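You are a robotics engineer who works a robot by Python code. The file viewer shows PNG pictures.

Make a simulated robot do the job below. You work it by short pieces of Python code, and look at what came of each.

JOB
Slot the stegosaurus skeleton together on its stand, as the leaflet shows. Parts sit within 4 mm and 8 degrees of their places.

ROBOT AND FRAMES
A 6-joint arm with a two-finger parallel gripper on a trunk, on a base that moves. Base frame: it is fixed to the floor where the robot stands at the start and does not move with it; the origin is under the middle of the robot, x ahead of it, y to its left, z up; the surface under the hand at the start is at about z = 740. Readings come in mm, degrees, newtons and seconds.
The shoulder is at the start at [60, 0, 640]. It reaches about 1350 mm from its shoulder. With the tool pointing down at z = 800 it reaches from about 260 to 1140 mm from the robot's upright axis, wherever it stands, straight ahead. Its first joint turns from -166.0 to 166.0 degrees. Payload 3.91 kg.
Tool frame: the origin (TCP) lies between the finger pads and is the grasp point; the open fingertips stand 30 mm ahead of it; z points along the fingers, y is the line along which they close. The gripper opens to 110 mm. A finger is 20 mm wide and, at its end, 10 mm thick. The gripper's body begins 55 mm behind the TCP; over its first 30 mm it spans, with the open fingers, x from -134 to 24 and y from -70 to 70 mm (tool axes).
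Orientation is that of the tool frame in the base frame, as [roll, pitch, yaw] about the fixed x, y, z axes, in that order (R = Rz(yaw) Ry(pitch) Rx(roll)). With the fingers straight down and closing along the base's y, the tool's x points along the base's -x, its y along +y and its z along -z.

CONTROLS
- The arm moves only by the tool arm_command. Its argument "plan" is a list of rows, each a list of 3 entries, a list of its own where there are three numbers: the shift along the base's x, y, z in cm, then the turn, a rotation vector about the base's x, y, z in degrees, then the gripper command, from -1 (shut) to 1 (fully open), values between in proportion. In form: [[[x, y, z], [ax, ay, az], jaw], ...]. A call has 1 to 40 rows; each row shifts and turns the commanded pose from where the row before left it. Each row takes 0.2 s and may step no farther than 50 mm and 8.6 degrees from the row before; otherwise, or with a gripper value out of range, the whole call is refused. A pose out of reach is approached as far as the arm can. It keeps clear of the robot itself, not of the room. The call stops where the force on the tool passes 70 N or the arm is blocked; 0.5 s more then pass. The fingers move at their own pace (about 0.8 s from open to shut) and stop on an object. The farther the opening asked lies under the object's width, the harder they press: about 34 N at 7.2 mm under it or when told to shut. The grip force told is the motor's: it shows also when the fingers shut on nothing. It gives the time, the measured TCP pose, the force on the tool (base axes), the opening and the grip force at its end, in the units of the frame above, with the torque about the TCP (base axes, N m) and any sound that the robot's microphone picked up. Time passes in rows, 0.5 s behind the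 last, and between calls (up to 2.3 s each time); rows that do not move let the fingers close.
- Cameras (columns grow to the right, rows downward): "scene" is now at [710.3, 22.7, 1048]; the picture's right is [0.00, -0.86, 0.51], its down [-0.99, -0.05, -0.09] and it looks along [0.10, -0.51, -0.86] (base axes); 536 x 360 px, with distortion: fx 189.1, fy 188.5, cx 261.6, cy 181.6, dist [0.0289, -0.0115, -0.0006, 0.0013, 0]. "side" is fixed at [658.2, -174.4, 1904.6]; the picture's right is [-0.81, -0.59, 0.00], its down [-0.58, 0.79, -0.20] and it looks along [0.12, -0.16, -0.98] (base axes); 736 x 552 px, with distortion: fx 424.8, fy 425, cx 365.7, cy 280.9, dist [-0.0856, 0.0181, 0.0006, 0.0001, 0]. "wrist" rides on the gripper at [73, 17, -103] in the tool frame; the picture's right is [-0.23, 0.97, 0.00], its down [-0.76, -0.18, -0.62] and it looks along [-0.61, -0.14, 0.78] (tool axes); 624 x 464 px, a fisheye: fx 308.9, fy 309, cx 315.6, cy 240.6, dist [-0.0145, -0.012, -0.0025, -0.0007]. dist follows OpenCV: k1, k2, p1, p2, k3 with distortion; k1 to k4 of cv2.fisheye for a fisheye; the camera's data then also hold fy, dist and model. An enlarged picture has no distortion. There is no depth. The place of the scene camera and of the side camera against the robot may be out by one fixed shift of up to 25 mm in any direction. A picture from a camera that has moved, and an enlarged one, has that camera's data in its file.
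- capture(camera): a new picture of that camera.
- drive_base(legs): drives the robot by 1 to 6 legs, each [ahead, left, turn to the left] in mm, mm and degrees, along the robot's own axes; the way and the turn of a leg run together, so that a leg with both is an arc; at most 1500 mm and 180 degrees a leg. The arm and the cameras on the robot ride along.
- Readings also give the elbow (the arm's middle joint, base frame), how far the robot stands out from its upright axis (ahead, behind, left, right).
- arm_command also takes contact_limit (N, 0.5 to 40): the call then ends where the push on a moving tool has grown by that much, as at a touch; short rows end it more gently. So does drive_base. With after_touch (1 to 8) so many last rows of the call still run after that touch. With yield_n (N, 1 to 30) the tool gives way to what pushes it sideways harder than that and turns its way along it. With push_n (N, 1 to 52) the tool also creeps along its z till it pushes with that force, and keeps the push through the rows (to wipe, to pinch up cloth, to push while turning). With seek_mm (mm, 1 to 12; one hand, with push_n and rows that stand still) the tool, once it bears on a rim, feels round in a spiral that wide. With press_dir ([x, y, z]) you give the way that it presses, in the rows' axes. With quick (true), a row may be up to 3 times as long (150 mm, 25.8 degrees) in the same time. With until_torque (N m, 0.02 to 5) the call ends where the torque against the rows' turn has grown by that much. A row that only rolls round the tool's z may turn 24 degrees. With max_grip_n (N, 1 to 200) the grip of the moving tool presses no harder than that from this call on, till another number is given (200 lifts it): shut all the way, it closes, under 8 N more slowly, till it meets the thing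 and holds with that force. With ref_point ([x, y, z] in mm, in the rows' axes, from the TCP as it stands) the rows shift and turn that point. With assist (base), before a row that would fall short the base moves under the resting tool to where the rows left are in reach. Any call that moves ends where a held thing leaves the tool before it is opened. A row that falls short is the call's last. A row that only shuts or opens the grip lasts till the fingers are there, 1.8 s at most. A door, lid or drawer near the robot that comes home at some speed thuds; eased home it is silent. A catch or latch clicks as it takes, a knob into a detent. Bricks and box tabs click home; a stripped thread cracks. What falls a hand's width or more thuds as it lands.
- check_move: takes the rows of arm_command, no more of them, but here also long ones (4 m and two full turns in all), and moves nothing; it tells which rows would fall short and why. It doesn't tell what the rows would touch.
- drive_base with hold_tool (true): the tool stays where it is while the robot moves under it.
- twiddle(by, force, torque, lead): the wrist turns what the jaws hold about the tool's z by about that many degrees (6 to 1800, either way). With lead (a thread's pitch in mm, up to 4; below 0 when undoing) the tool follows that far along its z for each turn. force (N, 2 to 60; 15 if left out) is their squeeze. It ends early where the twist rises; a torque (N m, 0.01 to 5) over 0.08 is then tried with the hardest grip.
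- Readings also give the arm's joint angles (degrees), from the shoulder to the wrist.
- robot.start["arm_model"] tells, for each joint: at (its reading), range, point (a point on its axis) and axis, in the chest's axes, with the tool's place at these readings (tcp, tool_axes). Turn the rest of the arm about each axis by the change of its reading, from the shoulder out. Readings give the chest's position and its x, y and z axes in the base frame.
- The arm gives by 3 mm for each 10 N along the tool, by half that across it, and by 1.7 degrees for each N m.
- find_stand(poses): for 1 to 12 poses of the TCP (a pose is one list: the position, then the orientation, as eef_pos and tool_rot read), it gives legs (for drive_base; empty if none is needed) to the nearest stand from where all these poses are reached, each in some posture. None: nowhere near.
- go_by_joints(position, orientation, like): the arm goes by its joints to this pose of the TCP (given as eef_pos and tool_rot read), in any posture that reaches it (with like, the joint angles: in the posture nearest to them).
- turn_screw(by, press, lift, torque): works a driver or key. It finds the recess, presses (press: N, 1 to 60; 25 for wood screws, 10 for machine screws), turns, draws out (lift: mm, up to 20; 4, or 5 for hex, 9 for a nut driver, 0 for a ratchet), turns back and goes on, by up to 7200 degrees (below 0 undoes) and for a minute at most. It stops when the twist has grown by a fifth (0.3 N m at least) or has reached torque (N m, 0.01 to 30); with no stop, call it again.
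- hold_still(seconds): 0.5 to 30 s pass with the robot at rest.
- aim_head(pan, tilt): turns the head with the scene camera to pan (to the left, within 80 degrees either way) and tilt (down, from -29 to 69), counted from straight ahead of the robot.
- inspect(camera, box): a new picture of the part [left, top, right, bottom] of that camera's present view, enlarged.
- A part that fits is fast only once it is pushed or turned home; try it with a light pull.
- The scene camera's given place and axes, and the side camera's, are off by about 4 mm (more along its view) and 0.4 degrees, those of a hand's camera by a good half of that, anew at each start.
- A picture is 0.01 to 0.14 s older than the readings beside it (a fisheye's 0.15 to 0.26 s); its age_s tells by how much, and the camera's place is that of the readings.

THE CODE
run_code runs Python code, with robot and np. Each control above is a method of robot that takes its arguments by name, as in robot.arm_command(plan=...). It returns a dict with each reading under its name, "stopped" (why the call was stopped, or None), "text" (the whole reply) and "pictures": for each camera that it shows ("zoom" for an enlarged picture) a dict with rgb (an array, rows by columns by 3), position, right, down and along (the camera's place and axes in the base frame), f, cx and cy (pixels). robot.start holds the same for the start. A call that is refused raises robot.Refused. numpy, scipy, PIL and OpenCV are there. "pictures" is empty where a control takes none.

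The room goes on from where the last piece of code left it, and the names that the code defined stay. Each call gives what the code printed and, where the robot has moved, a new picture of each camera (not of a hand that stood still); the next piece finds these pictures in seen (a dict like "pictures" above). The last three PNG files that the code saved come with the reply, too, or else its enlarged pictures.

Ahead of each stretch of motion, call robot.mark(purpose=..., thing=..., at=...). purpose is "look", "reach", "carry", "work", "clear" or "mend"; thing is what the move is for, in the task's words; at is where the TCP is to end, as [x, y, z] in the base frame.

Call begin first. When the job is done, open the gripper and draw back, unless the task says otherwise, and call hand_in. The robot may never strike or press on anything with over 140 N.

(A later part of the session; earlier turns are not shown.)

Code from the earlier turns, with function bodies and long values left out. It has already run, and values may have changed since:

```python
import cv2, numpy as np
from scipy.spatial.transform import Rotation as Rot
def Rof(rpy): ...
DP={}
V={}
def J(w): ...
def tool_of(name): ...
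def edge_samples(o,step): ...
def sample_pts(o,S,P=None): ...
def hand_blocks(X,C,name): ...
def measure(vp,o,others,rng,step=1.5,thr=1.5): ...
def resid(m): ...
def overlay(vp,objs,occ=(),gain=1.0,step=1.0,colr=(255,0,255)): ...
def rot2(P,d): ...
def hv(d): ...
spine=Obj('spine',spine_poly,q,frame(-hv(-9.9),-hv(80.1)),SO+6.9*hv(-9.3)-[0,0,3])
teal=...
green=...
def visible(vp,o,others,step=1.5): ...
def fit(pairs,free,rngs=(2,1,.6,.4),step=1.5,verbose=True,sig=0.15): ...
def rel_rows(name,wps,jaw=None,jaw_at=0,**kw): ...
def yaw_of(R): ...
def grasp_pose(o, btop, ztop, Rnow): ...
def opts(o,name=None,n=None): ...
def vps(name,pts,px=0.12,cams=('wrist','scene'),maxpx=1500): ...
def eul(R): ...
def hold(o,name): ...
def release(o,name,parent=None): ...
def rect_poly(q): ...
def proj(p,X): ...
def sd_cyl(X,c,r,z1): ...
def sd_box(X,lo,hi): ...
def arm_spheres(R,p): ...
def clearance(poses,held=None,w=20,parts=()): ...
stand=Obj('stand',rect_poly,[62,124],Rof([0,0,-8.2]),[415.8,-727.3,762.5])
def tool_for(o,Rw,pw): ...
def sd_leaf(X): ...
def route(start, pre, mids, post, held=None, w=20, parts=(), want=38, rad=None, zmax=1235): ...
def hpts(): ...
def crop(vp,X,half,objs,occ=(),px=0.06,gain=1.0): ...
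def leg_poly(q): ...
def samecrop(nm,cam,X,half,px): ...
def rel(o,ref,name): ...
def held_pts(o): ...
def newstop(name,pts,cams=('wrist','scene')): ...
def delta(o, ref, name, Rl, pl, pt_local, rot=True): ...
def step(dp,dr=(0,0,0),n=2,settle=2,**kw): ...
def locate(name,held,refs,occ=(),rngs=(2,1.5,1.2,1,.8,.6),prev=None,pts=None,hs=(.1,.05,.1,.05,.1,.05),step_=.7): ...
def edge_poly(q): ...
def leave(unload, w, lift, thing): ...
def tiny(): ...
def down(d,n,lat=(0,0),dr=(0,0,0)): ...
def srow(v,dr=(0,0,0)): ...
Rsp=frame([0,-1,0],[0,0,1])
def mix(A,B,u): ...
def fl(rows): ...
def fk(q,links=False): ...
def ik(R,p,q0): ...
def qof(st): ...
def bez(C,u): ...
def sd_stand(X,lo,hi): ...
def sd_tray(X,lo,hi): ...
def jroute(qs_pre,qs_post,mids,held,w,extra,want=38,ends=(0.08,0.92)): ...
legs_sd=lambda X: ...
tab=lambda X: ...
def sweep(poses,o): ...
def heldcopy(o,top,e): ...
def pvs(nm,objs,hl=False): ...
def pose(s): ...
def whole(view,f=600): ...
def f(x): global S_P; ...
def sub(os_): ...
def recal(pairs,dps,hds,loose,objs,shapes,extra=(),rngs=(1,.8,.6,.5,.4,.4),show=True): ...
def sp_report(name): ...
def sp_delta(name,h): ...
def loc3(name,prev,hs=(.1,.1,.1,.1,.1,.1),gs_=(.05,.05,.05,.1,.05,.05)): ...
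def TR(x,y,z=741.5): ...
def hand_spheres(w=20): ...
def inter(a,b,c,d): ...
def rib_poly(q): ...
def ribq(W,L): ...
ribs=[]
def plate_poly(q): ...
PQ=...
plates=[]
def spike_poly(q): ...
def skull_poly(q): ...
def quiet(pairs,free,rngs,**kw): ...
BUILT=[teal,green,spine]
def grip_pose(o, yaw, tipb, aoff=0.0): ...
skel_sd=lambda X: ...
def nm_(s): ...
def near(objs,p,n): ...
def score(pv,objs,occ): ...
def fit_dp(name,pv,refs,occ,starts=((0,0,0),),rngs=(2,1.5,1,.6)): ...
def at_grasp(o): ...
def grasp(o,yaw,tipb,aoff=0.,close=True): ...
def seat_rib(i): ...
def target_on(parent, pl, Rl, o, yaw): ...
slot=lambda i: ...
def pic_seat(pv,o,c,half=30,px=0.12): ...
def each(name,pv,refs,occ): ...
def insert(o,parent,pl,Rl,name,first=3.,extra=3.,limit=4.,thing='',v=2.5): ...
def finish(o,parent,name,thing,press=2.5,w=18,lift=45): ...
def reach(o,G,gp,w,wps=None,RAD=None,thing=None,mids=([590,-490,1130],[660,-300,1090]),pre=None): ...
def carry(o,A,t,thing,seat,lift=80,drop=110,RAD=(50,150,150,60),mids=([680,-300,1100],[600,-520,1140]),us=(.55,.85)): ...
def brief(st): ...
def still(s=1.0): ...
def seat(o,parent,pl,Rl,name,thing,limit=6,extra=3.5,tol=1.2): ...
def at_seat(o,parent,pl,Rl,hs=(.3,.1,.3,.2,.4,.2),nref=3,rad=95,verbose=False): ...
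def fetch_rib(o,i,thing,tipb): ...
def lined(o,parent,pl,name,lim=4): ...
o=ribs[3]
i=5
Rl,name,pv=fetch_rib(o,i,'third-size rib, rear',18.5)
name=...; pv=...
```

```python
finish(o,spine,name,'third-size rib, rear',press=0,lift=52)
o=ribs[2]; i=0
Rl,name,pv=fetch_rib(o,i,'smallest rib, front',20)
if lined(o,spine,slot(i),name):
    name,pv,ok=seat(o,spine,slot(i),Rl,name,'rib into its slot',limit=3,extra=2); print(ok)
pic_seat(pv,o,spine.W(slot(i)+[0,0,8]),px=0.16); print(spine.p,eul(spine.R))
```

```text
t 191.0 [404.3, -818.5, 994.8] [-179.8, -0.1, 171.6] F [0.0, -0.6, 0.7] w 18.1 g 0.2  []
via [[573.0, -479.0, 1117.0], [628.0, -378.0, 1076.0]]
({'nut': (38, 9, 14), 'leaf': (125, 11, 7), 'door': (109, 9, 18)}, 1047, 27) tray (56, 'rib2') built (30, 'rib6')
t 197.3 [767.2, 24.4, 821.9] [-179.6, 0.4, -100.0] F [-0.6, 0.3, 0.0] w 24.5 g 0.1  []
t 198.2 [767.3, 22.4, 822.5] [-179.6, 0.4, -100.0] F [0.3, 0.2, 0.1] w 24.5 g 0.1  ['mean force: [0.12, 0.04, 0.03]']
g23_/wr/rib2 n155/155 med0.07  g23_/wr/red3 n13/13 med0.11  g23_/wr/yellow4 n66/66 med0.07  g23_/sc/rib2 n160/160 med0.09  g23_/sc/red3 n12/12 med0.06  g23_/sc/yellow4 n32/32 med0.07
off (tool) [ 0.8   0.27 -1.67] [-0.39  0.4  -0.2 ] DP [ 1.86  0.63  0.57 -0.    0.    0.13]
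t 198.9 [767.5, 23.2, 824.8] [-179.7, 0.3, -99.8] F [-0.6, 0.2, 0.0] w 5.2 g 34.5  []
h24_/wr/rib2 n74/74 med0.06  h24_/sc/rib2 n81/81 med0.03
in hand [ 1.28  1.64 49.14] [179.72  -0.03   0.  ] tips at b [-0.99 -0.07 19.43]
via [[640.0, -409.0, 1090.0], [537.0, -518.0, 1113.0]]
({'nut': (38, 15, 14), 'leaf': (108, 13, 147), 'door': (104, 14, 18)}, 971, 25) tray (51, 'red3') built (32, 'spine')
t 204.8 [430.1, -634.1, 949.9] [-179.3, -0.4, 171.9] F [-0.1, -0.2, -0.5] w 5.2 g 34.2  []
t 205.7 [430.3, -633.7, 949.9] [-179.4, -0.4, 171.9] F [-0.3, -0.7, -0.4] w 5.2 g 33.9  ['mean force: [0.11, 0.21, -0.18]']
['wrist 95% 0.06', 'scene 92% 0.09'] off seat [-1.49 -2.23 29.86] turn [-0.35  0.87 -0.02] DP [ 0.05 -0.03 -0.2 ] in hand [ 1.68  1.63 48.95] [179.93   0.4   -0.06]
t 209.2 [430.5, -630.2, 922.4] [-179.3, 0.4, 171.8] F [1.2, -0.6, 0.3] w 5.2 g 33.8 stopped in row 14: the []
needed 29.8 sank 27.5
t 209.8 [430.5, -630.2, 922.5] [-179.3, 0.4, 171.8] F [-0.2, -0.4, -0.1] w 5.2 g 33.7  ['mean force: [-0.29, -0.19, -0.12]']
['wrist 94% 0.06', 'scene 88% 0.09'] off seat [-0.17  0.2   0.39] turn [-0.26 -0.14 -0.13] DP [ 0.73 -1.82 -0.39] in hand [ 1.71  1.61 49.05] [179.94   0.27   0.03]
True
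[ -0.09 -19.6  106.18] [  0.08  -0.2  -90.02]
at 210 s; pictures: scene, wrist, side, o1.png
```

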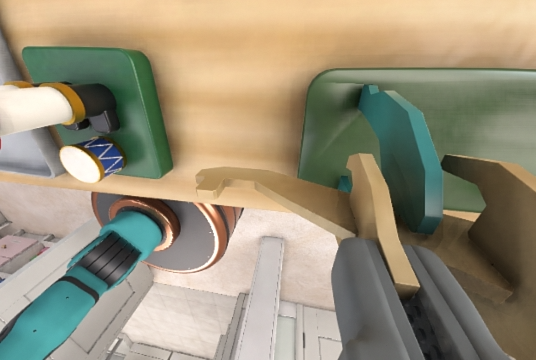

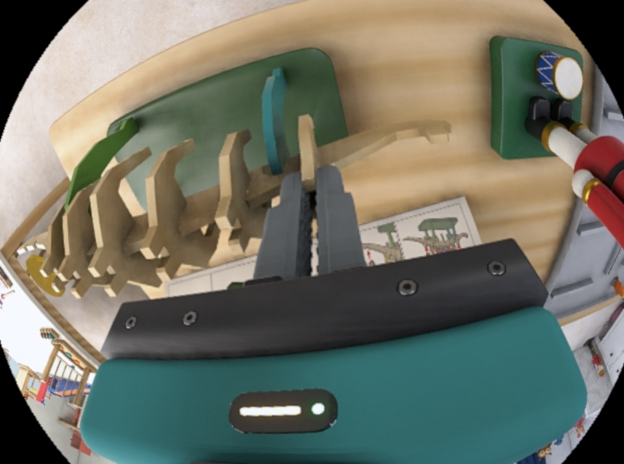

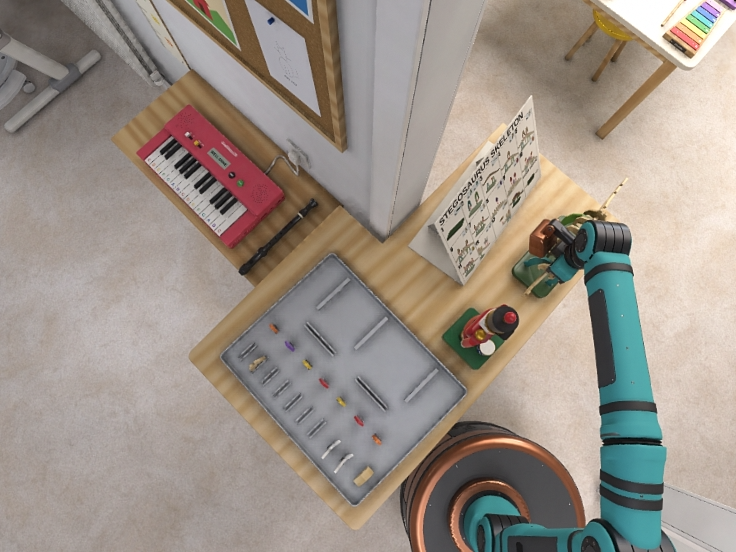

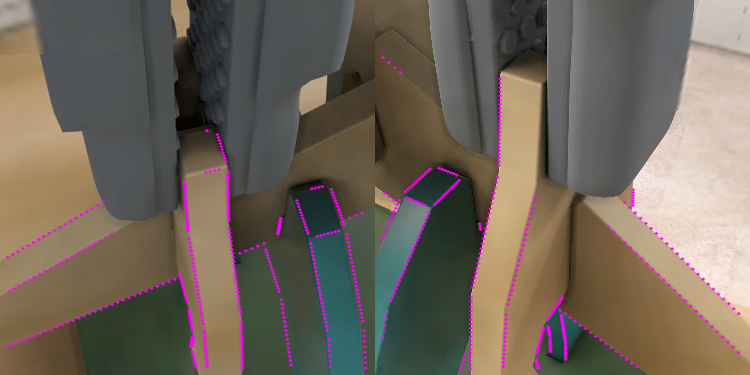

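```python
def fetch_rib(o,i,thing,tipb,drop=110):
    G,gp=grip_pose(o,260,tipb); reach(o,G,gp-[0,1.5,0],24,thing=thing)
    grasp(o,260,tipb)
    Rl,A,t=target_on(spine,slot(i)+[0,0,29],Rof([0,0,90]),o,172)
    carry(o,A,t,thing,29,drop=drop); o.zmin=None
    name,pv=at_seat(o,spine,slot(i),Rl); return Rl,name,pv
finish(o,spine,name,'smallest rib, front',press=0,w=15,lift=52)
o=ribs[5]; i=6
Rl,name,pv=fetch_rib(o,i,'smallest rib, rear',19,drop=90)
if lined(o,spine,slot(i),name):
    name,pv,ok=seat(o,spine,slot(i),Rl,name,'rib into its slot',limit=2.5,extra=0.3); print(ok)
pic_seat(pv,o,spine.W(slot(i)+[0,0,8]),px=0.16); print(spine.p,eul(spine.R))
```

```text
t 211.4 [432.1, -630.8, 972.6] [-179.4, 1.0, 171.7] F [-0.3, 0.5, 0.8] w 15.0 g 0.1  []
via [[652.0, -487.0, 1075.0], [793.0, -187.0, 949.0]]
({'nut': (37, 5, 30), 'leaf': (53, 7, 7), 'door': (40, 7, 18)}, 967, 25) tray (54, 'rib5') built (30, 'rib0')
t 217.4 [905.0, -2.1, 825.1] [179.7, -0.4, -99.9] F [-0.2, -1.3, -0.9] w 24.5 g 0.0  []
t 218.3 [905.0, -2.1, 825.2] [179.7, -0.4, -99.9] F [-1.3, -0.9, -0.1] w 24.5 g 0.0  ['mean force: [0.43, -0.09, -0.28]']
g27_/wr/rib5 n156/156 med0.09  g27_/wr/purple5 n10/10 med0.09  g27_/wr/orange6 n67/69 med0.05  g27_/sc/rib5 n160/160 med0.08  g27_/sc/orange6 n32/33 med0.16
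off (tool) [0.83 1.27 2.1 ] [ 0.19 -0.44 -0.21] DP [ 0.79  1.69 -0.81 -0.01 -0.04  0.07]
t 218.9 [903.5, -1.6, 822.6] [179.7, -0.4, -100.0] F [0.5, -0.2, 1.8] w 5.5 g 34.0  []
h28_/wr/rib5 n74/75 med0.05  h28_/sc/rib5 n81/81 med0.03
in hand [ 1.01  1.37 49.06] [-179.87   -0.18    0.09] tips at b [-0.77 -0.21 19.36]
via [[686.0, -388.0, 1005.0], [545.0, -620.0, 1134.0]]
({'nut': (43, 14, 198), 'leaf': (53, 14, 142), 'door': (61, 14, 18)}, 1097, 30) tray (34, 'purple5') built (31, 'spine')
t 226.1 [399.9, -858.5, 959.5] [-179.6, 0.2, 172.3] F [0.7, 0.9, -0.5] w 5.5 g 34.0  []
t 227.0 [399.8, -858.6, 959.3] [-179.6, 0.1, 172.2] F [0.2, 0.9, 0.0] w 5.5 g 34.2  ['mean force: [-0.17, 0.05, 0.27]']
['wrist 96% 0.07', 'scene 97% 0.09'] off seat [ 0.58 -0.11 29.46] turn [-0.34 -0.33  0.22] DP [-0.24 -1.16  0.51] in hand [ 1.17  1.49 49.05] [-179.77   -0.13    0.09]
t 230.2 [398.2, -857.9, 928.4] [-179.6, 0.1, 172.3] F [0.2, 0.1, 1.6] w 5.5 g 34.6  []
needed 29.5 sank 30.9
t 230.8 [398.3, -857.7, 928.5] [-179.8, 0.1, 172.2] F [-0.2, -0.7, 1.8] w 5.5 g 34.4  ['mean force: [0.15, 0.09, 1.4]']
['wrist 92% 0.09', 'scene 90% 0.10'] off seat [-0.34 -0.37  0.18] turn [-1.77 -0.57  0.12] DP [-0.53  0.63  2.86] in hand [ 1.18  1.44 49.05] [-179.81   -0.28    0.26]
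True
[ -0.09 -19.6  106.18] [ -0.01  -0.1  -90.02]
at 231 s; pictures: scene, wrist, side, o1.png
```

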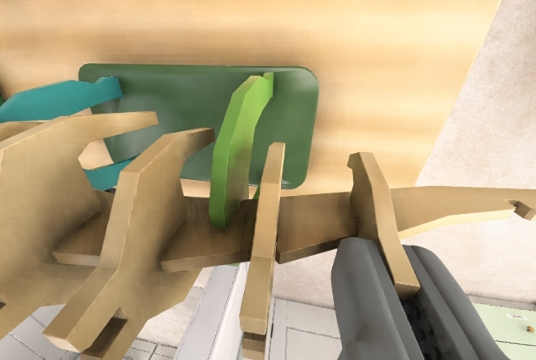

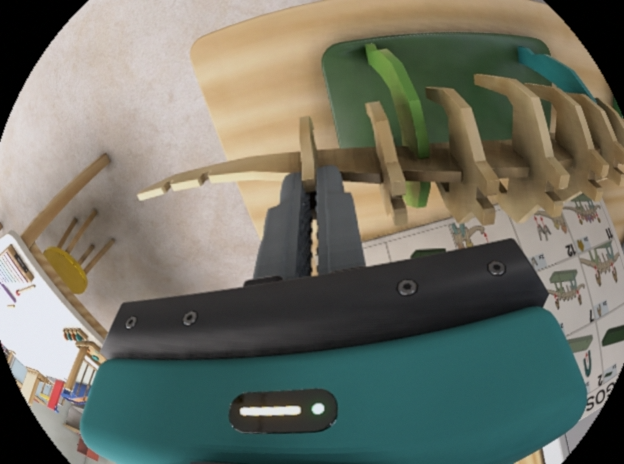

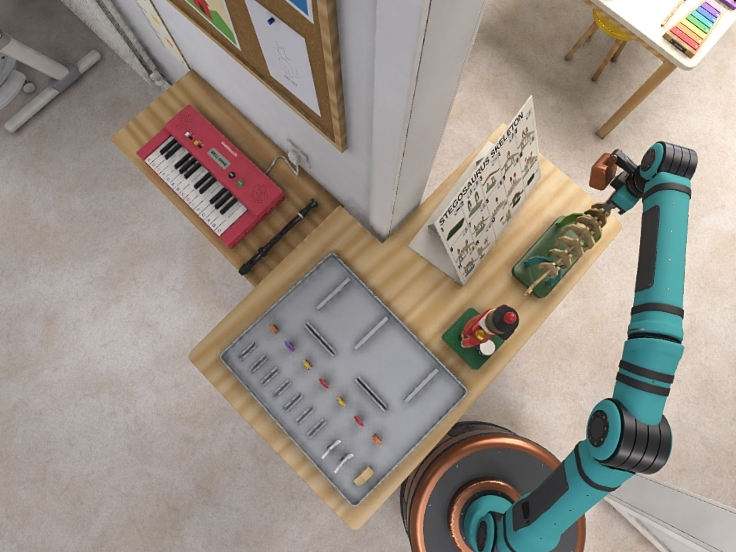

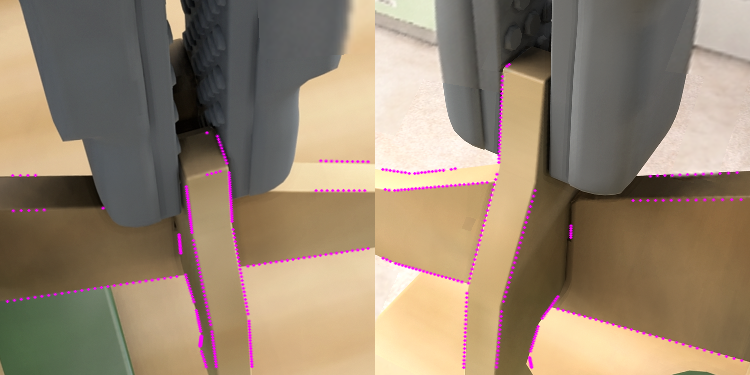

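```python
release(o,name,spine); BUILT.append(o)
o.R=Rl.copy(); o.p=slot(i).copy()
leave([0,0,1.5],16,np.array([0,0,60.]),'smallest rib, rear'); still()
def survey(cams=('wrist','scene','side'),free_all=True):
    name=nm_('v'); P=np.concatenate([opts(x) for x in BUILT]); newstop(name,P,cams=cams)
    pv=vps(name,P,cams=[c for c in cams if c!='scene'],maxpx=2400)
    if 'scene' in cams: pv.insert(1,whole(V[name]['scene'],800))
    return name,pv
green.R=Rof([0,0,180]); green.p=np.array([-.1,-76.15,-10.78]); teal.R=Rof([0,0,180]); teal.p=np.array([-.15,76.15,-10.78])
for k,x in enumerate([ribs[j] for j in (2,0,1,4,6,3,5)]):
    x.slot=k; x.p=slot(k).copy(); x.R=Rof([0,0,90 if x.R[1,0]>0 else -90])
name,pv=survey()
fit_dp(name,pv[:2],[green,teal],[x for x in BUILT if x not in (green,teal)],starts=((0,0,0),(0,1.5,0),(0,-1.5,0)))
fit([(v,BUILT,[]) for v in pv[:2]],[(spine.d,None,[.5,.5,1,.5,1,.3])],rngs=(2.5,2,1.5,1),verbose=False); spine.bake()
quiet([(v,BUILT,[]) for v in pv],[(DP[name],None,[1,1,1,.1,.1,.1]),(spine.d,None,[.3,.3,.5,.5,.5,.3])]+[(x.d,None,[.1,.1,.1,.6,.1,.1]) for x in (teal,green)]+[(x.d,None,[.2,.2,.3,1,1,1]) for x in ribs],(1,.8,.6,.4))
def report():
    for x in BUILT: x.bake()
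    R,p=spine.rel()
    print('spine',p,eul(R@Rsp.T),[((p+R@[spine.q[18+i],0,spine.q[20+i]])-(x.p+x.R@[0,0,x.q[0]-x.q[1]])).round(2).tolist() for x,i in ((teal,0),(green,1))],'legs',eul(teal.R@Rof([0,0,180])),eul(green.R@Rof([0,0,180])))
    for x in BUILT:
        if hasattr(x,'slot'): print(x.name,x.slot,x.p-slot(x.slot),eul(x.R),end=' | ')
report(); tiny()
```

```text
t 232.6 [399.0, -859.1, 989.5] [-179.8, 0.1, 172.2] F [0.2, -0.4, -0.6] w 16.3 g 0.0  []
t 233.6 [400.4, -860.0, 992.1] [-179.8, 0.1, 172.2] F [0.3, 0.2, 0.1] w 16.3 g 0.0  ['mean force: [0.16, 0.19, 0.3]']
teal 0.09 0.13 0.12 | green 0.05 0.07 0.09 | spine 0.09 0.10 0.08 | rib4 0.09 0.12 0.12 | rib1 0.09 0.11 0.09 | rib6 0.11 0.09 0.12 | rib0 0.11 0.15 0.20 | rib3 0.09 0.09 0.12 | rib2 0.09 0.05 0.19 | rib5 0.07 0.15 0.12 | 
spine [  0.05 -19.59 106.39] [-0.18  0.13 -0.1 ] [[0.24, 0.06, -0.07], [-0.01, 0.08, 0.13]] legs [ 0.01  0.04 -0.05] [ 0.05  0.04 -0.03]
rib4 3 [-0.14  0.    0.02] [ 0.37 -0.14 89.95] | rib1 2 [ 0.18 -0.1   0.13] [ -0.15   0.04 -90.14] | rib6 4 [-0.1   0.06  0.08] [ -0.32   0.07 -90.01] | rib0 1 [0.08 0.12 0.01] [ -0.46   0.14 -90.09] | rib3 5 [-0.05  0.03 -0.05] [ -0.21   0.1  -90.07] | rib2 0 [-0.15  0.03  0.22] [ -0.57   0.12 -90.37] | rib5 6 [ 0.25 -0.03  0.12] [ -0.2    0.06 -89.84] |
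at 234 s; pictures: scene, wrist, side, x.png
```

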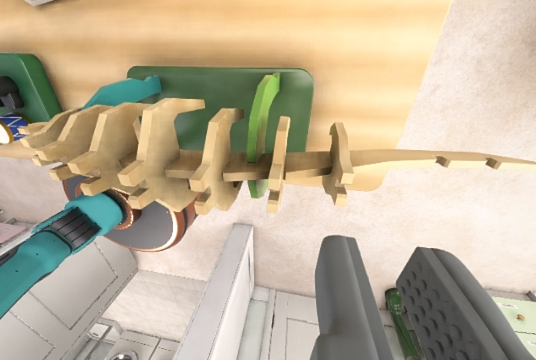

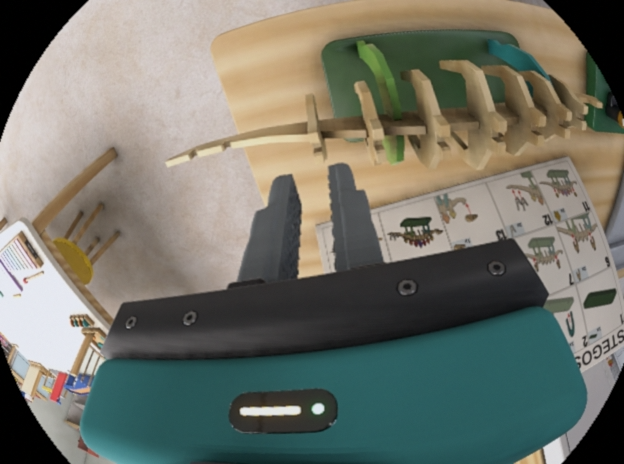

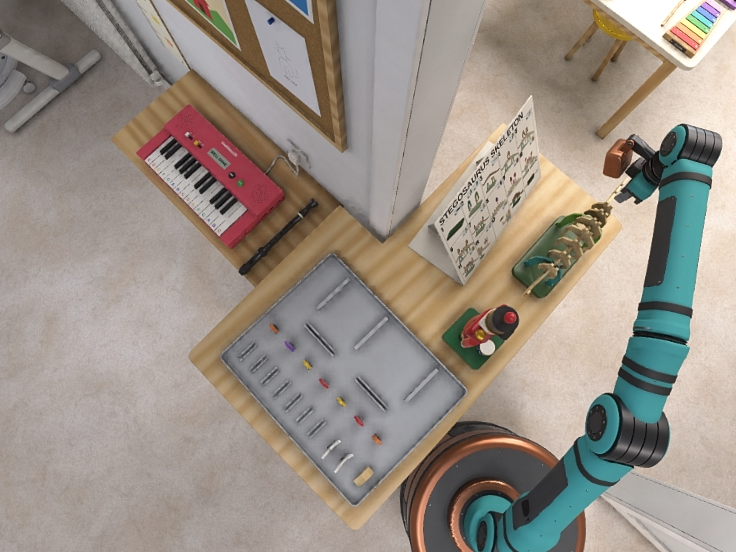

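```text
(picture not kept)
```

```python
RIB={x.slot:x for x in ribs}; NOTCH=np.array([0,0,23.9])
def fetch_plate(o,k,thing,tipb,yaw,drop=90):
    G,gp=grip_pose(o,170,tipb); reach(o,G,gp-[1,1,0],26,thing=thing)
    grasp(o,170,tipb)
    Rl,A,t=target_on(RIB[k],NOTCH+[0,0,24],Rof([0,0,90]),o,yaw)
    carry(o,A,t,thing,24,drop=drop,lift=70,us=(.3,.7)); o.zmin=None
    name,pv=at_seat(o,RIB[k],NOTCH,Rl); return Rl,name,pv
o=plates[5]; k=3
Rl,name,pv=fetch_plate(o,k,'purple plate',31,82)
pic_seat(pv,o,RIB[k].W(NOTCH+[0,0,14]),half=26,px=0.11)
```

```text
via [[589.0, -544.0, 1107.0], [715.0, -307.0, 974.0]]
({'nut': (38, 12, 21), 'leaf': (69, 12, 16), 'door': (36, 12, 18)}, 1077, 27) tray (40, 'purple5') built (36, 'rib3')
t 240.0 [858.7, -88.0, 808.7] [-179.6, -0.1, 169.6] F [0.0, 0.4, 0.3] w 26.4 g 0.1  []
t 240.9 [858.6, -88.0, 808.9] [-179.6, -0.1, 169.6] F [-0.5, 0.2, 0.0] w 26.4 g 0.0  ['mean force: [0.08, -0.13, -0.06]']
g32_/wr/purple5 n69/69 med0.05  g32_/wr/yellow4 n71/71 med0.07  g32_/wr/orange6 n25/25 med0.04  g32_/sc/purple5 n46/46 med0.11  g32_/sc/orange6 n21/25 med0.12
off (tool) [-1.49 -2.13 -3.5 ] [ 0.4  -0.12 -0.1 ] DP [ 0.6   1.31  0.36 -0.01  0.05  0.03]
t 241.6 [858.1, -91.1, 813.0] [-179.7, -0.1, 169.6] F [-0.6, 1.6, -0.7] w 4.9 g 33.7  []
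h33_/wr/purple5 n20/20 med0.05  h33_/sc/purple5 n35/35 med0.06
in hand [-1.39  1.6  59.87] [-179.98   -0.03 -179.94] tips at b [-1.7   0.03 30.17]
via [[707.0, -309.0, 965.0], [580.0, -532.0, 1132.0]]
({'nut': (47, 11, 8), 'leaf': (53, 10, 16), 'door': (38, 9, 18)}, 1050, 25) tray (39, 'orange6') built (48, 'rib4')
t 247.7 [410.6, -741.9, 1011.4] [179.8, 0.2, 81.6] F [-0.4, -0.4, -0.5] w 4.9 g 33.7  []
t 248.6 [410.6, -742.1, 1011.3] [179.8, 0.1, 81.6] F [0.1, 0.4, 0.4] w 4.9 g 33.9  ['mean force: [-0.02, -0.04, 0.0]']
['wrist 98% 0.07', 'scene 94% 0.07'] off seat [-3.54  0.26 23.12] turn [-0.27 -0.22 -0.14] DP [-0.23 -0.14 -0.03] in hand [-1.4   1.48 59.88] [179.96   0.09 179.99]
at 249 s; pictures: scene, wrist, side, o1.png
```

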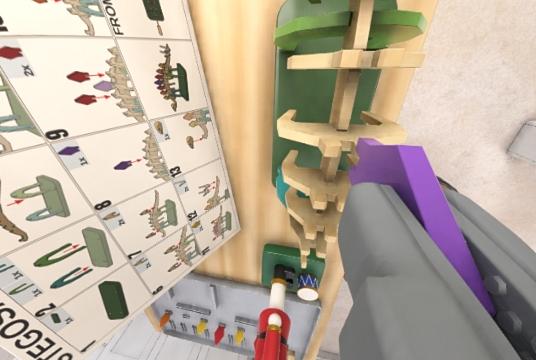

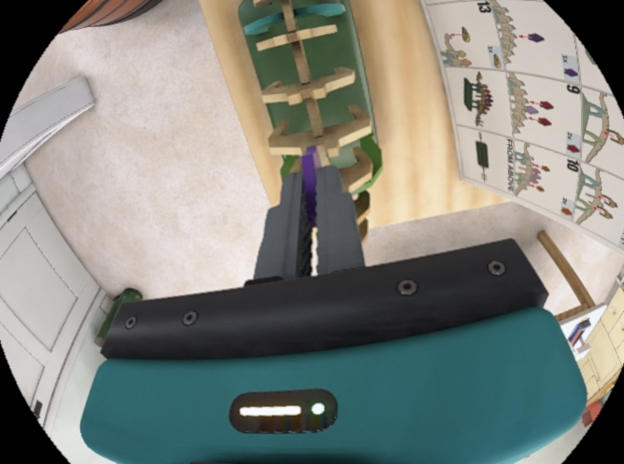

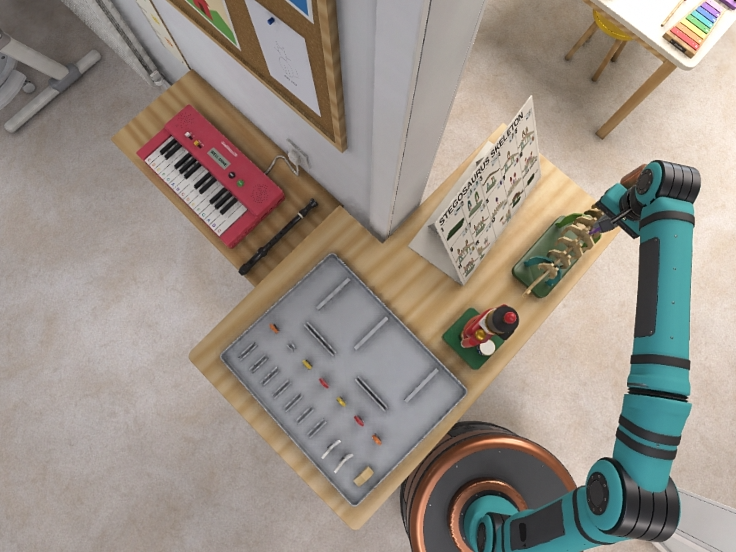

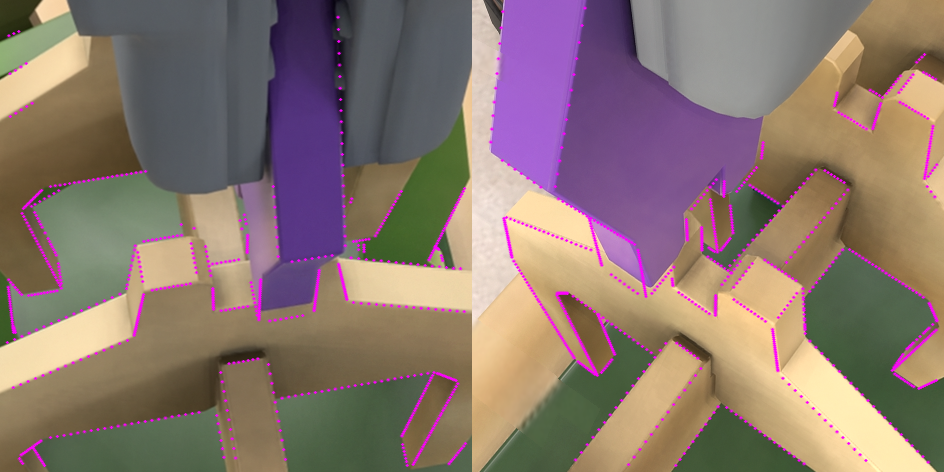

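```python
fit([(v,[o],BUILT) for v in pv],[(o.q,[6],2),(o.q,[4,5],.3),(o.d,None,[.3,.1,.3,.2,.4,.2])],rngs=(2,1.5,1,.6,.4),step=.7); o.bake(); print(o.q,o.p)
for q in PQ.values(): q[6]=o.q[6]
name,pv,ok=seat(o,RIB[k],NOTCH,Rl,name,'plate into the rib notch',limit=4,extra=2.5); print(ok)
pic_seat(pv,o,RIB[k].W(NOTCH+[0,0,8]),half=24,px=0.13)
```

```text
s34_/wr/purple5 n91/92 med0.09  s34_/sc/purple5 n118/127 med0.06
[58.07  2.94 17.36 24.99 10.14  5.09  7.11] [-1.5   1.39 59.9 ]
t 251.5 [415.7, -743.9, 987.3] [179.8, -0.6, 81.7] F [-0.3, 0.6, 2.9] w 4.9 g 33.8  []
needed 23.1 sank 24.0
t 252.1 [415.8, -744.0, 987.3] [179.8, -0.6, 81.7] F [-0.7, 0.0, 3.7] w 4.9 g 34.1  ['mean force: [-0.37, 0.45, 3.32]']
['wrist 97% 0.06', 'scene 98% 0.05'] off seat [ 0.26 -0.27 -0.63] turn [-0.46 -0.27  0.11] DP [-0.21  0.57  1.1 ] in hand [-1.58  1.39 59.87] [179.79   0.37 179.9 ]
True
at 252 s; pictures: scene, wrist, side, o1.png
```

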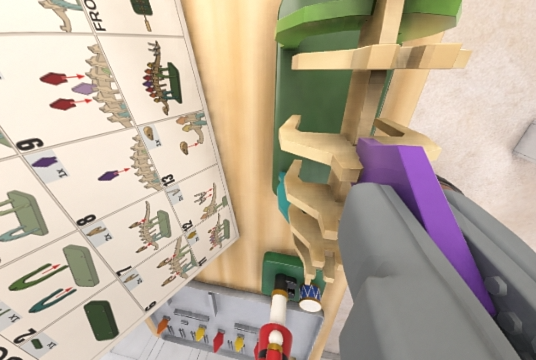

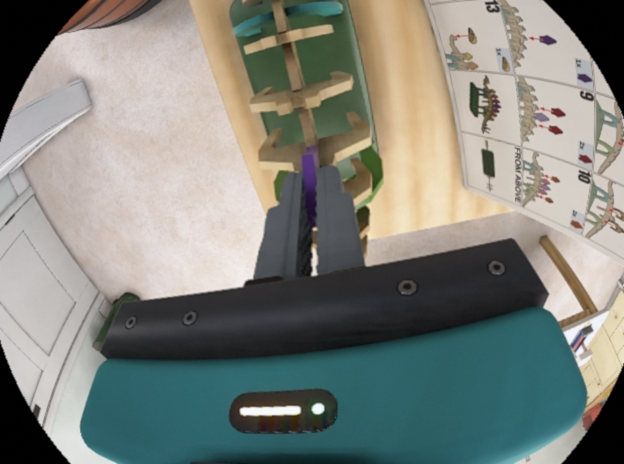

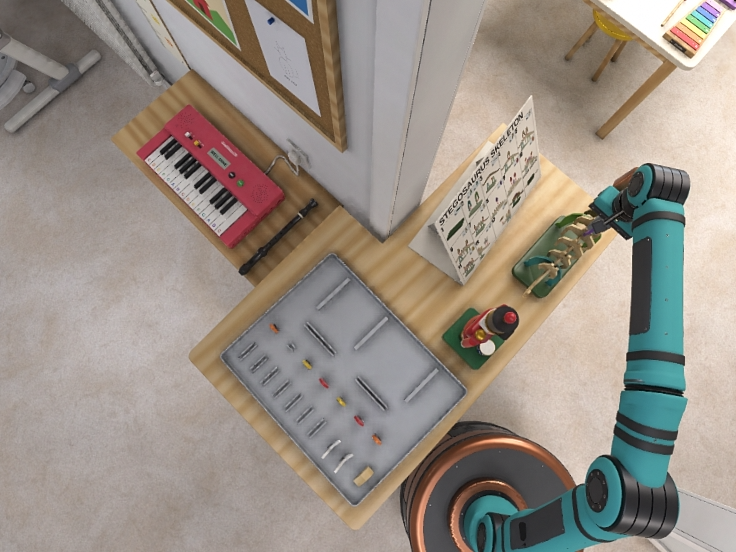

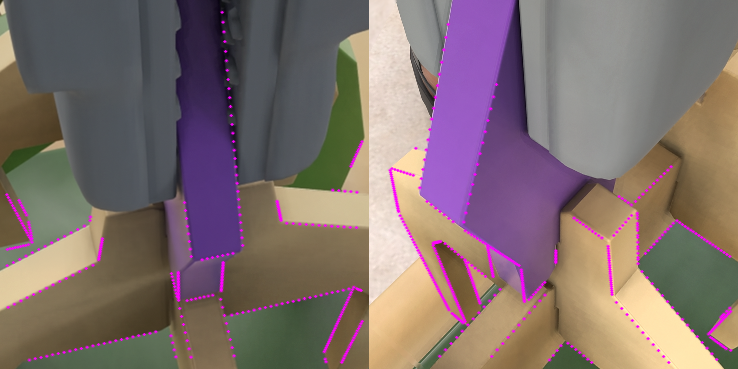

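```python
NOTCH=np.array([0,0,23.3])
def do_plate(o,k,thing,tipb,yaw,limit=4,extra=2.0,drop=90):
    Rl,name,pv=fetch_plate(o,k,thing,tipb,yaw,drop); ok=False
    if lined(o,RIB[k],NOTCH,name,4.5):
        name,pv,ok=seat(o,RIB[k],NOTCH,Rl,name,'plate into the rib notch',limit=limit,extra=extra); print(ok)
    pic_seat(pv,o,RIB[k].W(NOTCH+[0,0,8]),half=24,px=0.15); return Rl,name,pv,ok
finish(o,RIB[k],name,'purple plate',press=0,w=24,lift=50)
o=plates[1]; k=2
Rl,name,pv,ok=do_plate(o,k,'red plate, front',26,262)
```

```text
t 253.7 [417.0, -743.9, 1035.4] [179.9, -0.6, 81.6] F [-0.6, 0.2, -0.1] w 24.1 g 0.1  []
via [[547.0, -511.0, 1122.0], [655.0, -357.0, 1083.0]]
({'nut': (38, 10, 8), 'leaf': (115, 10, 16), 'door': (86, 10, 18)}, 1020, 24) tray (44, 'red1') built (24, 'purple5')
t 259.8 [598.7, -46.1, 806.6] [179.8, 0.2, 169.9] F [-0.1, -0.7, -0.2] w 25.7 g 0.0  []
t 260.7 [598.7, -46.1, 806.6] [179.9, 0.2, 169.9] F [0.6, 0.8, -0.1] w 25.7 g 0.2  ['mean force: [0.15, 0.37, -0.11]']
g36_/wr/red1 n58/58 med0.09  g36_/wr/yellow2 n12/12 med0.09  g36_/wr/orange0 n75/75 med0.08  g36_/sc/red1 n55/55 med0.07  g36_/sc/yellow2 n30/30 med0.08
off (tool) [-1.65  0.85  0.37] [-0.08  0.08  0.11] DP [ 0.25  1.72 -1.    0.11  0.02  0.06]
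t 261.3 [599.2, -44.4, 806.9] [179.9, 0.1, 169.9] F [0.1, 0.3, -0.9] w 4.8 g 34.0  []
h37_/wr/red1 n18/18 med0.07  h37_/sc/red1 n32/32 med0.09
in hand [ 0.16  1.58 56.13] [ 179.97   -0.11 -179.97] tips at b [-0.2   0.03 26.43]
via [[645.0, -398.0, 1098.0], [564.0, -537.0, 1093.0]]
({'nut': (38, 13, 14), 'leaf': (110, 12, 41), 'door': (103, 12, 18)}, 1021, 25) tray (37, 'orange0') built (21, 'purple5')
t 267.4 [423.5, -707.6, 1002.8] [179.9, 0.2, -98.6] F [-0.2, 0.4, 0.8] w 4.8 g 34.2  []
t 268.3 [423.5, -707.6, 1002.7] [179.9, 0.2, -98.6] F [-0.5, -0.6, 0.1] w 4.8 g 34.0  ['mean force: [-0.2, 0.02, -0.32]']
['wrist 97% 0.05', 'scene 98% 0.08'] off seat [ 2.83  1.04 24.16] turn [ 0.12  0.03 -0.3 ] DP [1.26 0.12 0.85] in hand [ 0.06  1.49 56.24] [ 179.88   -0.03 -179.88]
t 271.1 [418.9, -707.3, 978.4] [179.9, 0.2, -98.6] F [0.5, -0.5, 3.3] w 4.8 g 33.9  []
needed 24.2 sank 24.3
t 271.7 [418.9, -707.3, 978.4] [179.9, 0.2, -98.6] F [0.1, -0.2, 4.1] w 4.8 g 34.0  ['mean force: [0.18, -0.11, 3.8]']
['wrist 97% 0.05', 'scene 98% 0.08'] off seat [-0.28  0.17 -0.31] turn [ 0.07  0.19 -0.41] DP [ 1.37 -0.6   0.38] in hand [ 0.05  1.53 56.25] [ 179.92   -0.01 -179.81]
True
at 272 s; pictures: scene, wrist, side, o1.png
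```

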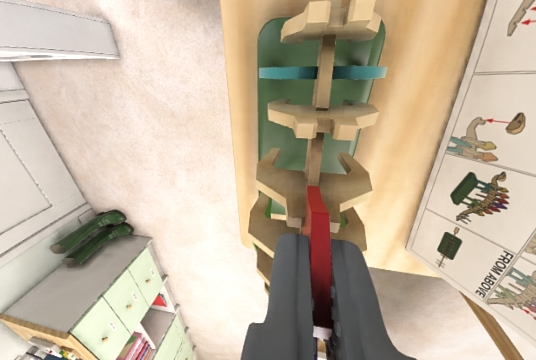

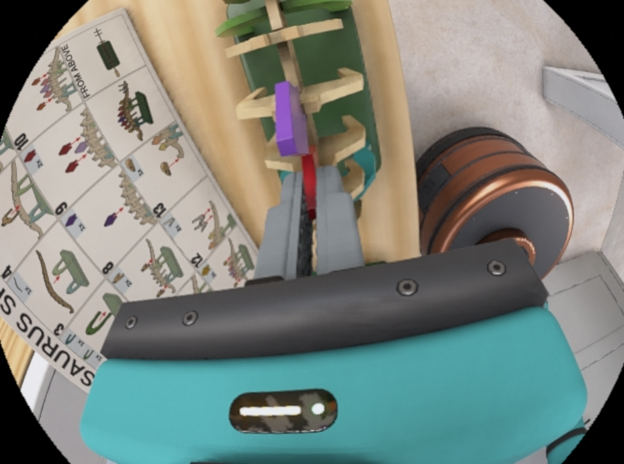

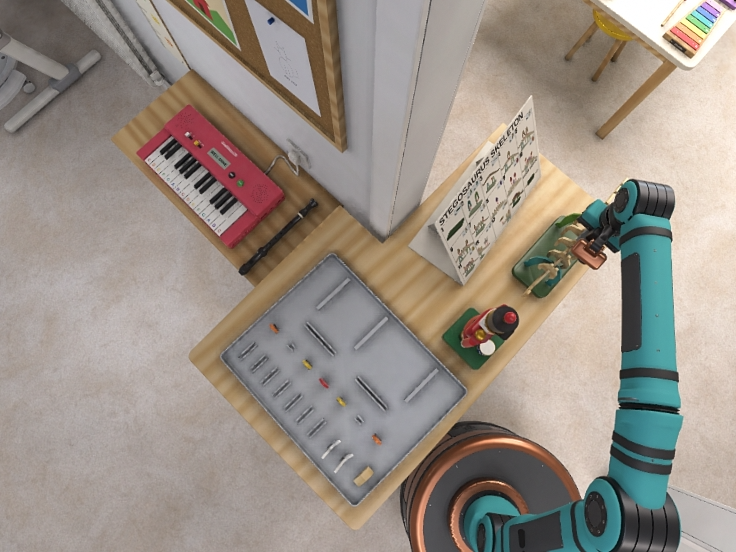

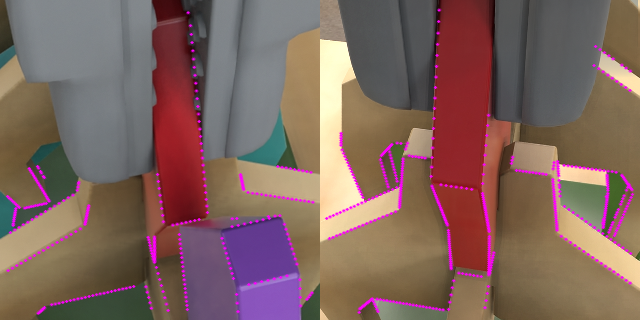

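```python
def fetch_plate(o,k,thing,tipb,yaw,drop=90):
    G,gp=grip_pose(o,170,tipb); reach(o,G,gp+[0,-1,1],26,thing=thing)
    grasp(o,170,tipb)
    Rl,A,t=target_on(RIB[k],NOTCH+[0,0,24],Rof([0,0,90]),o,yaw)
    carry(o,A,t+A[:,1]*2,thing,24,drop=drop,lift=70,us=(.3,.7)); o.zmin=None
    name,pv=at_seat(o,RIB[k],NOTCH,Rl); return Rl,name,pv
finish(o,RIB[k],name,'red plate, front',press=0,w=24,lift=55)
o=plates[3]; k=4
Rl,name,pv,ok=do_plate(o,k,'red plate, rear',26,82)
```

```text
t 273.4 [419.3, -708.4, 1031.7] [179.9, 0.2, -98.6] F [-0.2, 0.9, 0.7] w 23.8 g 0.2  []
via [[606.0, -494.0, 1122.0], [631.0, -425.0, 1081.0]]
({'nut': (37, 5, 17), 'leaf': (96, 9, 7), 'door': (112, 10, 8)}, 996, 24) tray (45, 'red3') built (33, 'red1')
t 279.3 [729.0, -66.9, 807.0] [179.8, 0.1, 170.4] F [0.2, -0.7, -0.1] w 25.7 g 0.0  []
t 280.2 [729.0, -66.9, 807.0] [179.9, 0.1, 170.4] F [0.1, 0.1, 0.4] w 25.7 g 0.0  ['mean force: [-0.2, 0.2, 0.25]']
g40_/wr/red3 n56/56 med0.06  g40_/wr/yellow4 n21/21 med0.07  g40_/wr/yellow2 n70/70 med0.06  g40_/sc/red3 n56/56 med0.06  g40_/sc/yellow4 n29/29 med0.13
off (tool) [ 0.03 -0.78  0.19] [-0.28 -0.01 -0.4 ] DP [ 1.18 -0.05 -0.1   0.04  0.01  0.03]
t 280.8 [728.7, -68.8, 806.6] [179.8, 0.5, 170.4] F [0.3, 0.0, -0.4] w 5.1 g 34.3  []
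h41_/wr/red3 n20/20 med0.05  h41_/sc/red3 n32/32 med0.09
in hand [ 0.41  1.57 55.73] [-180.     -0.07 -179.97] tips at b [ 0.08  0.05 26.03]
via [[628.0, -470.0, 1061.0], [557.0, -564.0, 1045.0]]
({'nut': (38, 12, 21), 'leaf': (57, 10, 16), 'door': (48, 10, 18)}, 1066, 26) tray (39, 'yellow2') built (22, 'purple5')
t 287.2 [412.7, -781.3, 1010.2] [180.0, -0.2, 81.8] F [-0.1, -0.1, -0.1] w 5.1 g 34.0  []
t 288.1 [412.7, -781.4, 1010.0] [180.0, -0.2, 81.8] F [0.0, 0.4, 0.4] w 5.1 g 34.0  ['mean force: [-0.07, -0.2, -0.15]']
['wrist 97% 0.07', 'scene 97% 0.08'] off seat [ 3.21  1.7  27.49] turn [0.19 0.13 0.02] DP [-0.79 -1.03  0.63] in hand [ 0.4   1.56 55.78] [ 179.91    0.02 -179.95]
t 291.5 [407.9, -783.1, 982.5] [180.0, -0.2, 81.8] F [0.3, 0.4, 0.3] w 5.1 g 34.3 stopped in row 13: the []
needed 27.5 sank 27.5
t 292.1 [407.8, -783.0, 982.6] [180.0, -0.2, 81.8] F [0.0, 0.1, -0.6] w 5.1 g 33.8  ['mean force: [0.05, -0.03, 0.59]']
['wrist 97% 0.05', 'scene 96% 0.07'] off seat [-0.37 -0.2  -0.12] turn [0.01 2.03 0.04] DP [ 0.35 -1.49 -0.03] in hand [ 0.49  1.56 55.73] [ 179.91   -0.16 -179.93]
True
at 292 s; pictures: scene, wrist, side, o1.png
```

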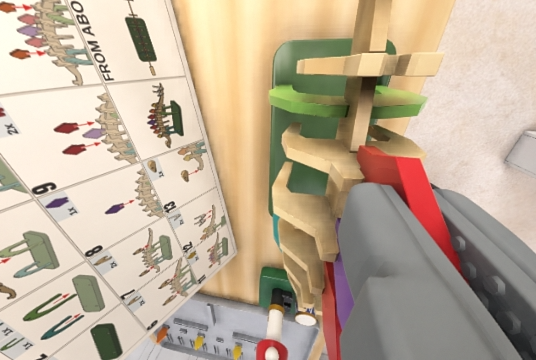

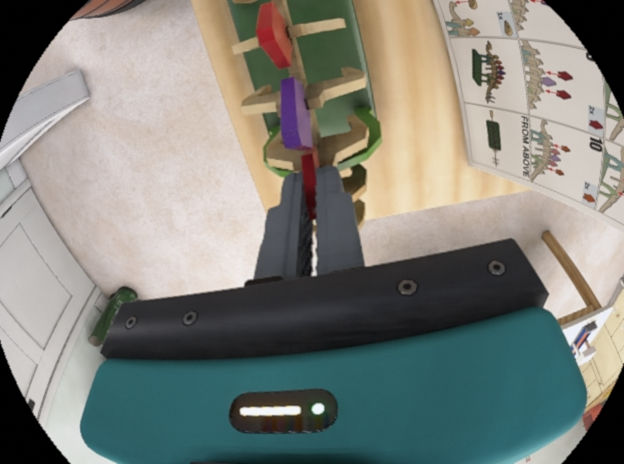

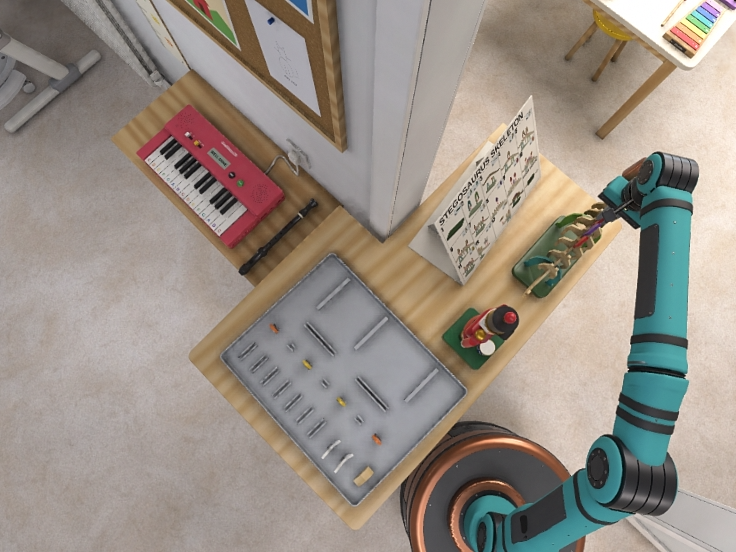

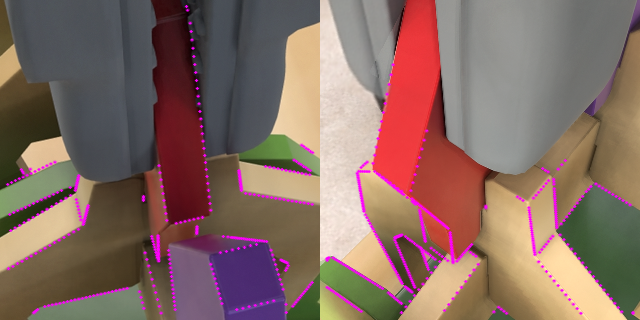

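```python
def fetch_plate(o,k,thing,tipb,yaw,drop=90):
    G,gp=grip_pose(o,170,tipb); reach(o,G,gp+[0,-1,1],26,thing=thing)
    grasp(o,170,tipb)
    Rl,A,t=target_on(RIB[k],NOTCH+[0,0,24],Rof([0,0,90]),o,yaw)
    carry(o,A,t+A[:,1]*0.7,thing,24,drop=drop,lift=70,us=(.3,.7)); o.zmin=None
    name,pv=at_seat(o,RIB[k],NOTCH,Rl); return Rl,name,pv
def nominal(x,p): x.p=np.array(p,float); x.R=Rof([0,0,90 if x.R[1,0]>0 else -90]); x.d[:]=0
def finish_plate(o,k,name,thing,lift):
    finish(o,RIB[k],name,thing,press=0,w=24,lift=lift); nominal(RIB[k],slot(k)); nominal(o,NOTCH); o.k=k
plates[5].k=3; plates[1].k=2
finish_plate(o,k,name,'red plate, rear',55)
o=plates[0]; k=1
Rl,name,pv,ok=do_plate(o,k,'orange plate, front',21,262,drop=100)
```

```text
t 293.7 [407.2, -782.3, 1035.9] [-179.9, -0.3, 81.8] F [-0.1, -0.1, 0.5] w 23.8 g 0.0  []
via [[583.0, -474.0, 1117.0], [651.0, -336.0, 1080.0]]
({'nut': (38, 12, 8), 'leaf': (119, 11, 17), 'door': (92, 11, 18)}, 1044, 26) tray (46, 'orange0') built (26, 'purple5')
t 299.9 [536.5, -34.4, 804.7] [179.8, 0.1, 169.6] F [-1.0, 0.4, 0.4] w 25.6 g 0.0  []
t 300.8 [536.2, -32.6, 802.7] [179.8, 0.0, 169.6] F [0.0, -0.1, -0.6] w 25.6 g 0.0  ['mean force: [0.11, 0.17, 0.22]']
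g44_/wr/orange0 n56/56 med0.06  g44_/wr/spike0 n130/134 med0.09  g44_/wr/spike1 n9/10 med0.11  g44_/sc/orange0 n51/52 med0.15  g44_/sc/spike0 n103/105 med0.27
off (tool) [ 2.17 -0.91  1.13] [-0.07  0.2   0.15] DP [-0.57  0.55  0.17  0.09 -0.01  0.02]
t 301.5 [534.1, -33.8, 802.8] [179.8, 0.0, 169.6] F [0.5, 0.2, 0.6] w 4.7 g 33.6  []
h45_/wr/orange0 n18/18 med0.05  h45_/sc/orange0 n29/29 med0.06
in hand [ 0.69  1.58 51.03] [-179.97    0.02 -179.97] tips at b [ 0.4   0.05 21.33]
via [[668.0, -392.0, 1081.0], [536.0, -533.0, 1121.0]]
({'nut': (40, 13, 14), 'leaf': (109, 12, 7), 'door': (100, 12, 18)}, 997, 25) tray (44, 'spike0') built (24, 'red1')
t 307.7 [424.7, -667.9, 985.2] [-179.5, 0.3, -98.1] F [0.2, -1.4, -0.2] w 4.7 g 33.6  []
t 308.6 [424.7, -667.9, 985.0] [-179.5, 0.3, -98.1] F [0.5, 0.7, 0.5] w 4.7 g 33.8  ['mean force: [-0.22, 0.06, -0.1]']
['wrist 95% 0.06', 'scene 96% 0.07'] off seat [-0.24  0.83 22.2 ] turn [ 0.39 -0.48 -0.1 ] DP [ 1.45 -0.35  0.45] in hand [ 0.55  1.5  51.05] [ 180.      0.19 -179.81]
t 311.2 [425.1, -669.1, 963.1] [-180.0, 0.3, -98.2] F [0.8, 0.4, 1.8] w 4.7 g 34.4  []
needed 22.2 sank 21.9
t 311.8 [425.0, -669.1, 963.0] [-180.0, 0.3, -98.3] F [-0.2, 0.1, 1.8] w 4.7 g 34.1  ['mean force: [0.53, 0.34, 2.42]']
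['wrist 97% 0.05', 'scene 97% 0.08'] off seat [-0.32 -0.02 -0.17] turn [ 0.03  1.01 -0.18] DP [1.36 0.93 0.02] in hand [ 0.62  1.5  51.06] [-180.      0.2  -179.74]
True
at 312 s; pictures: scene, wrist, side, o1.png
```

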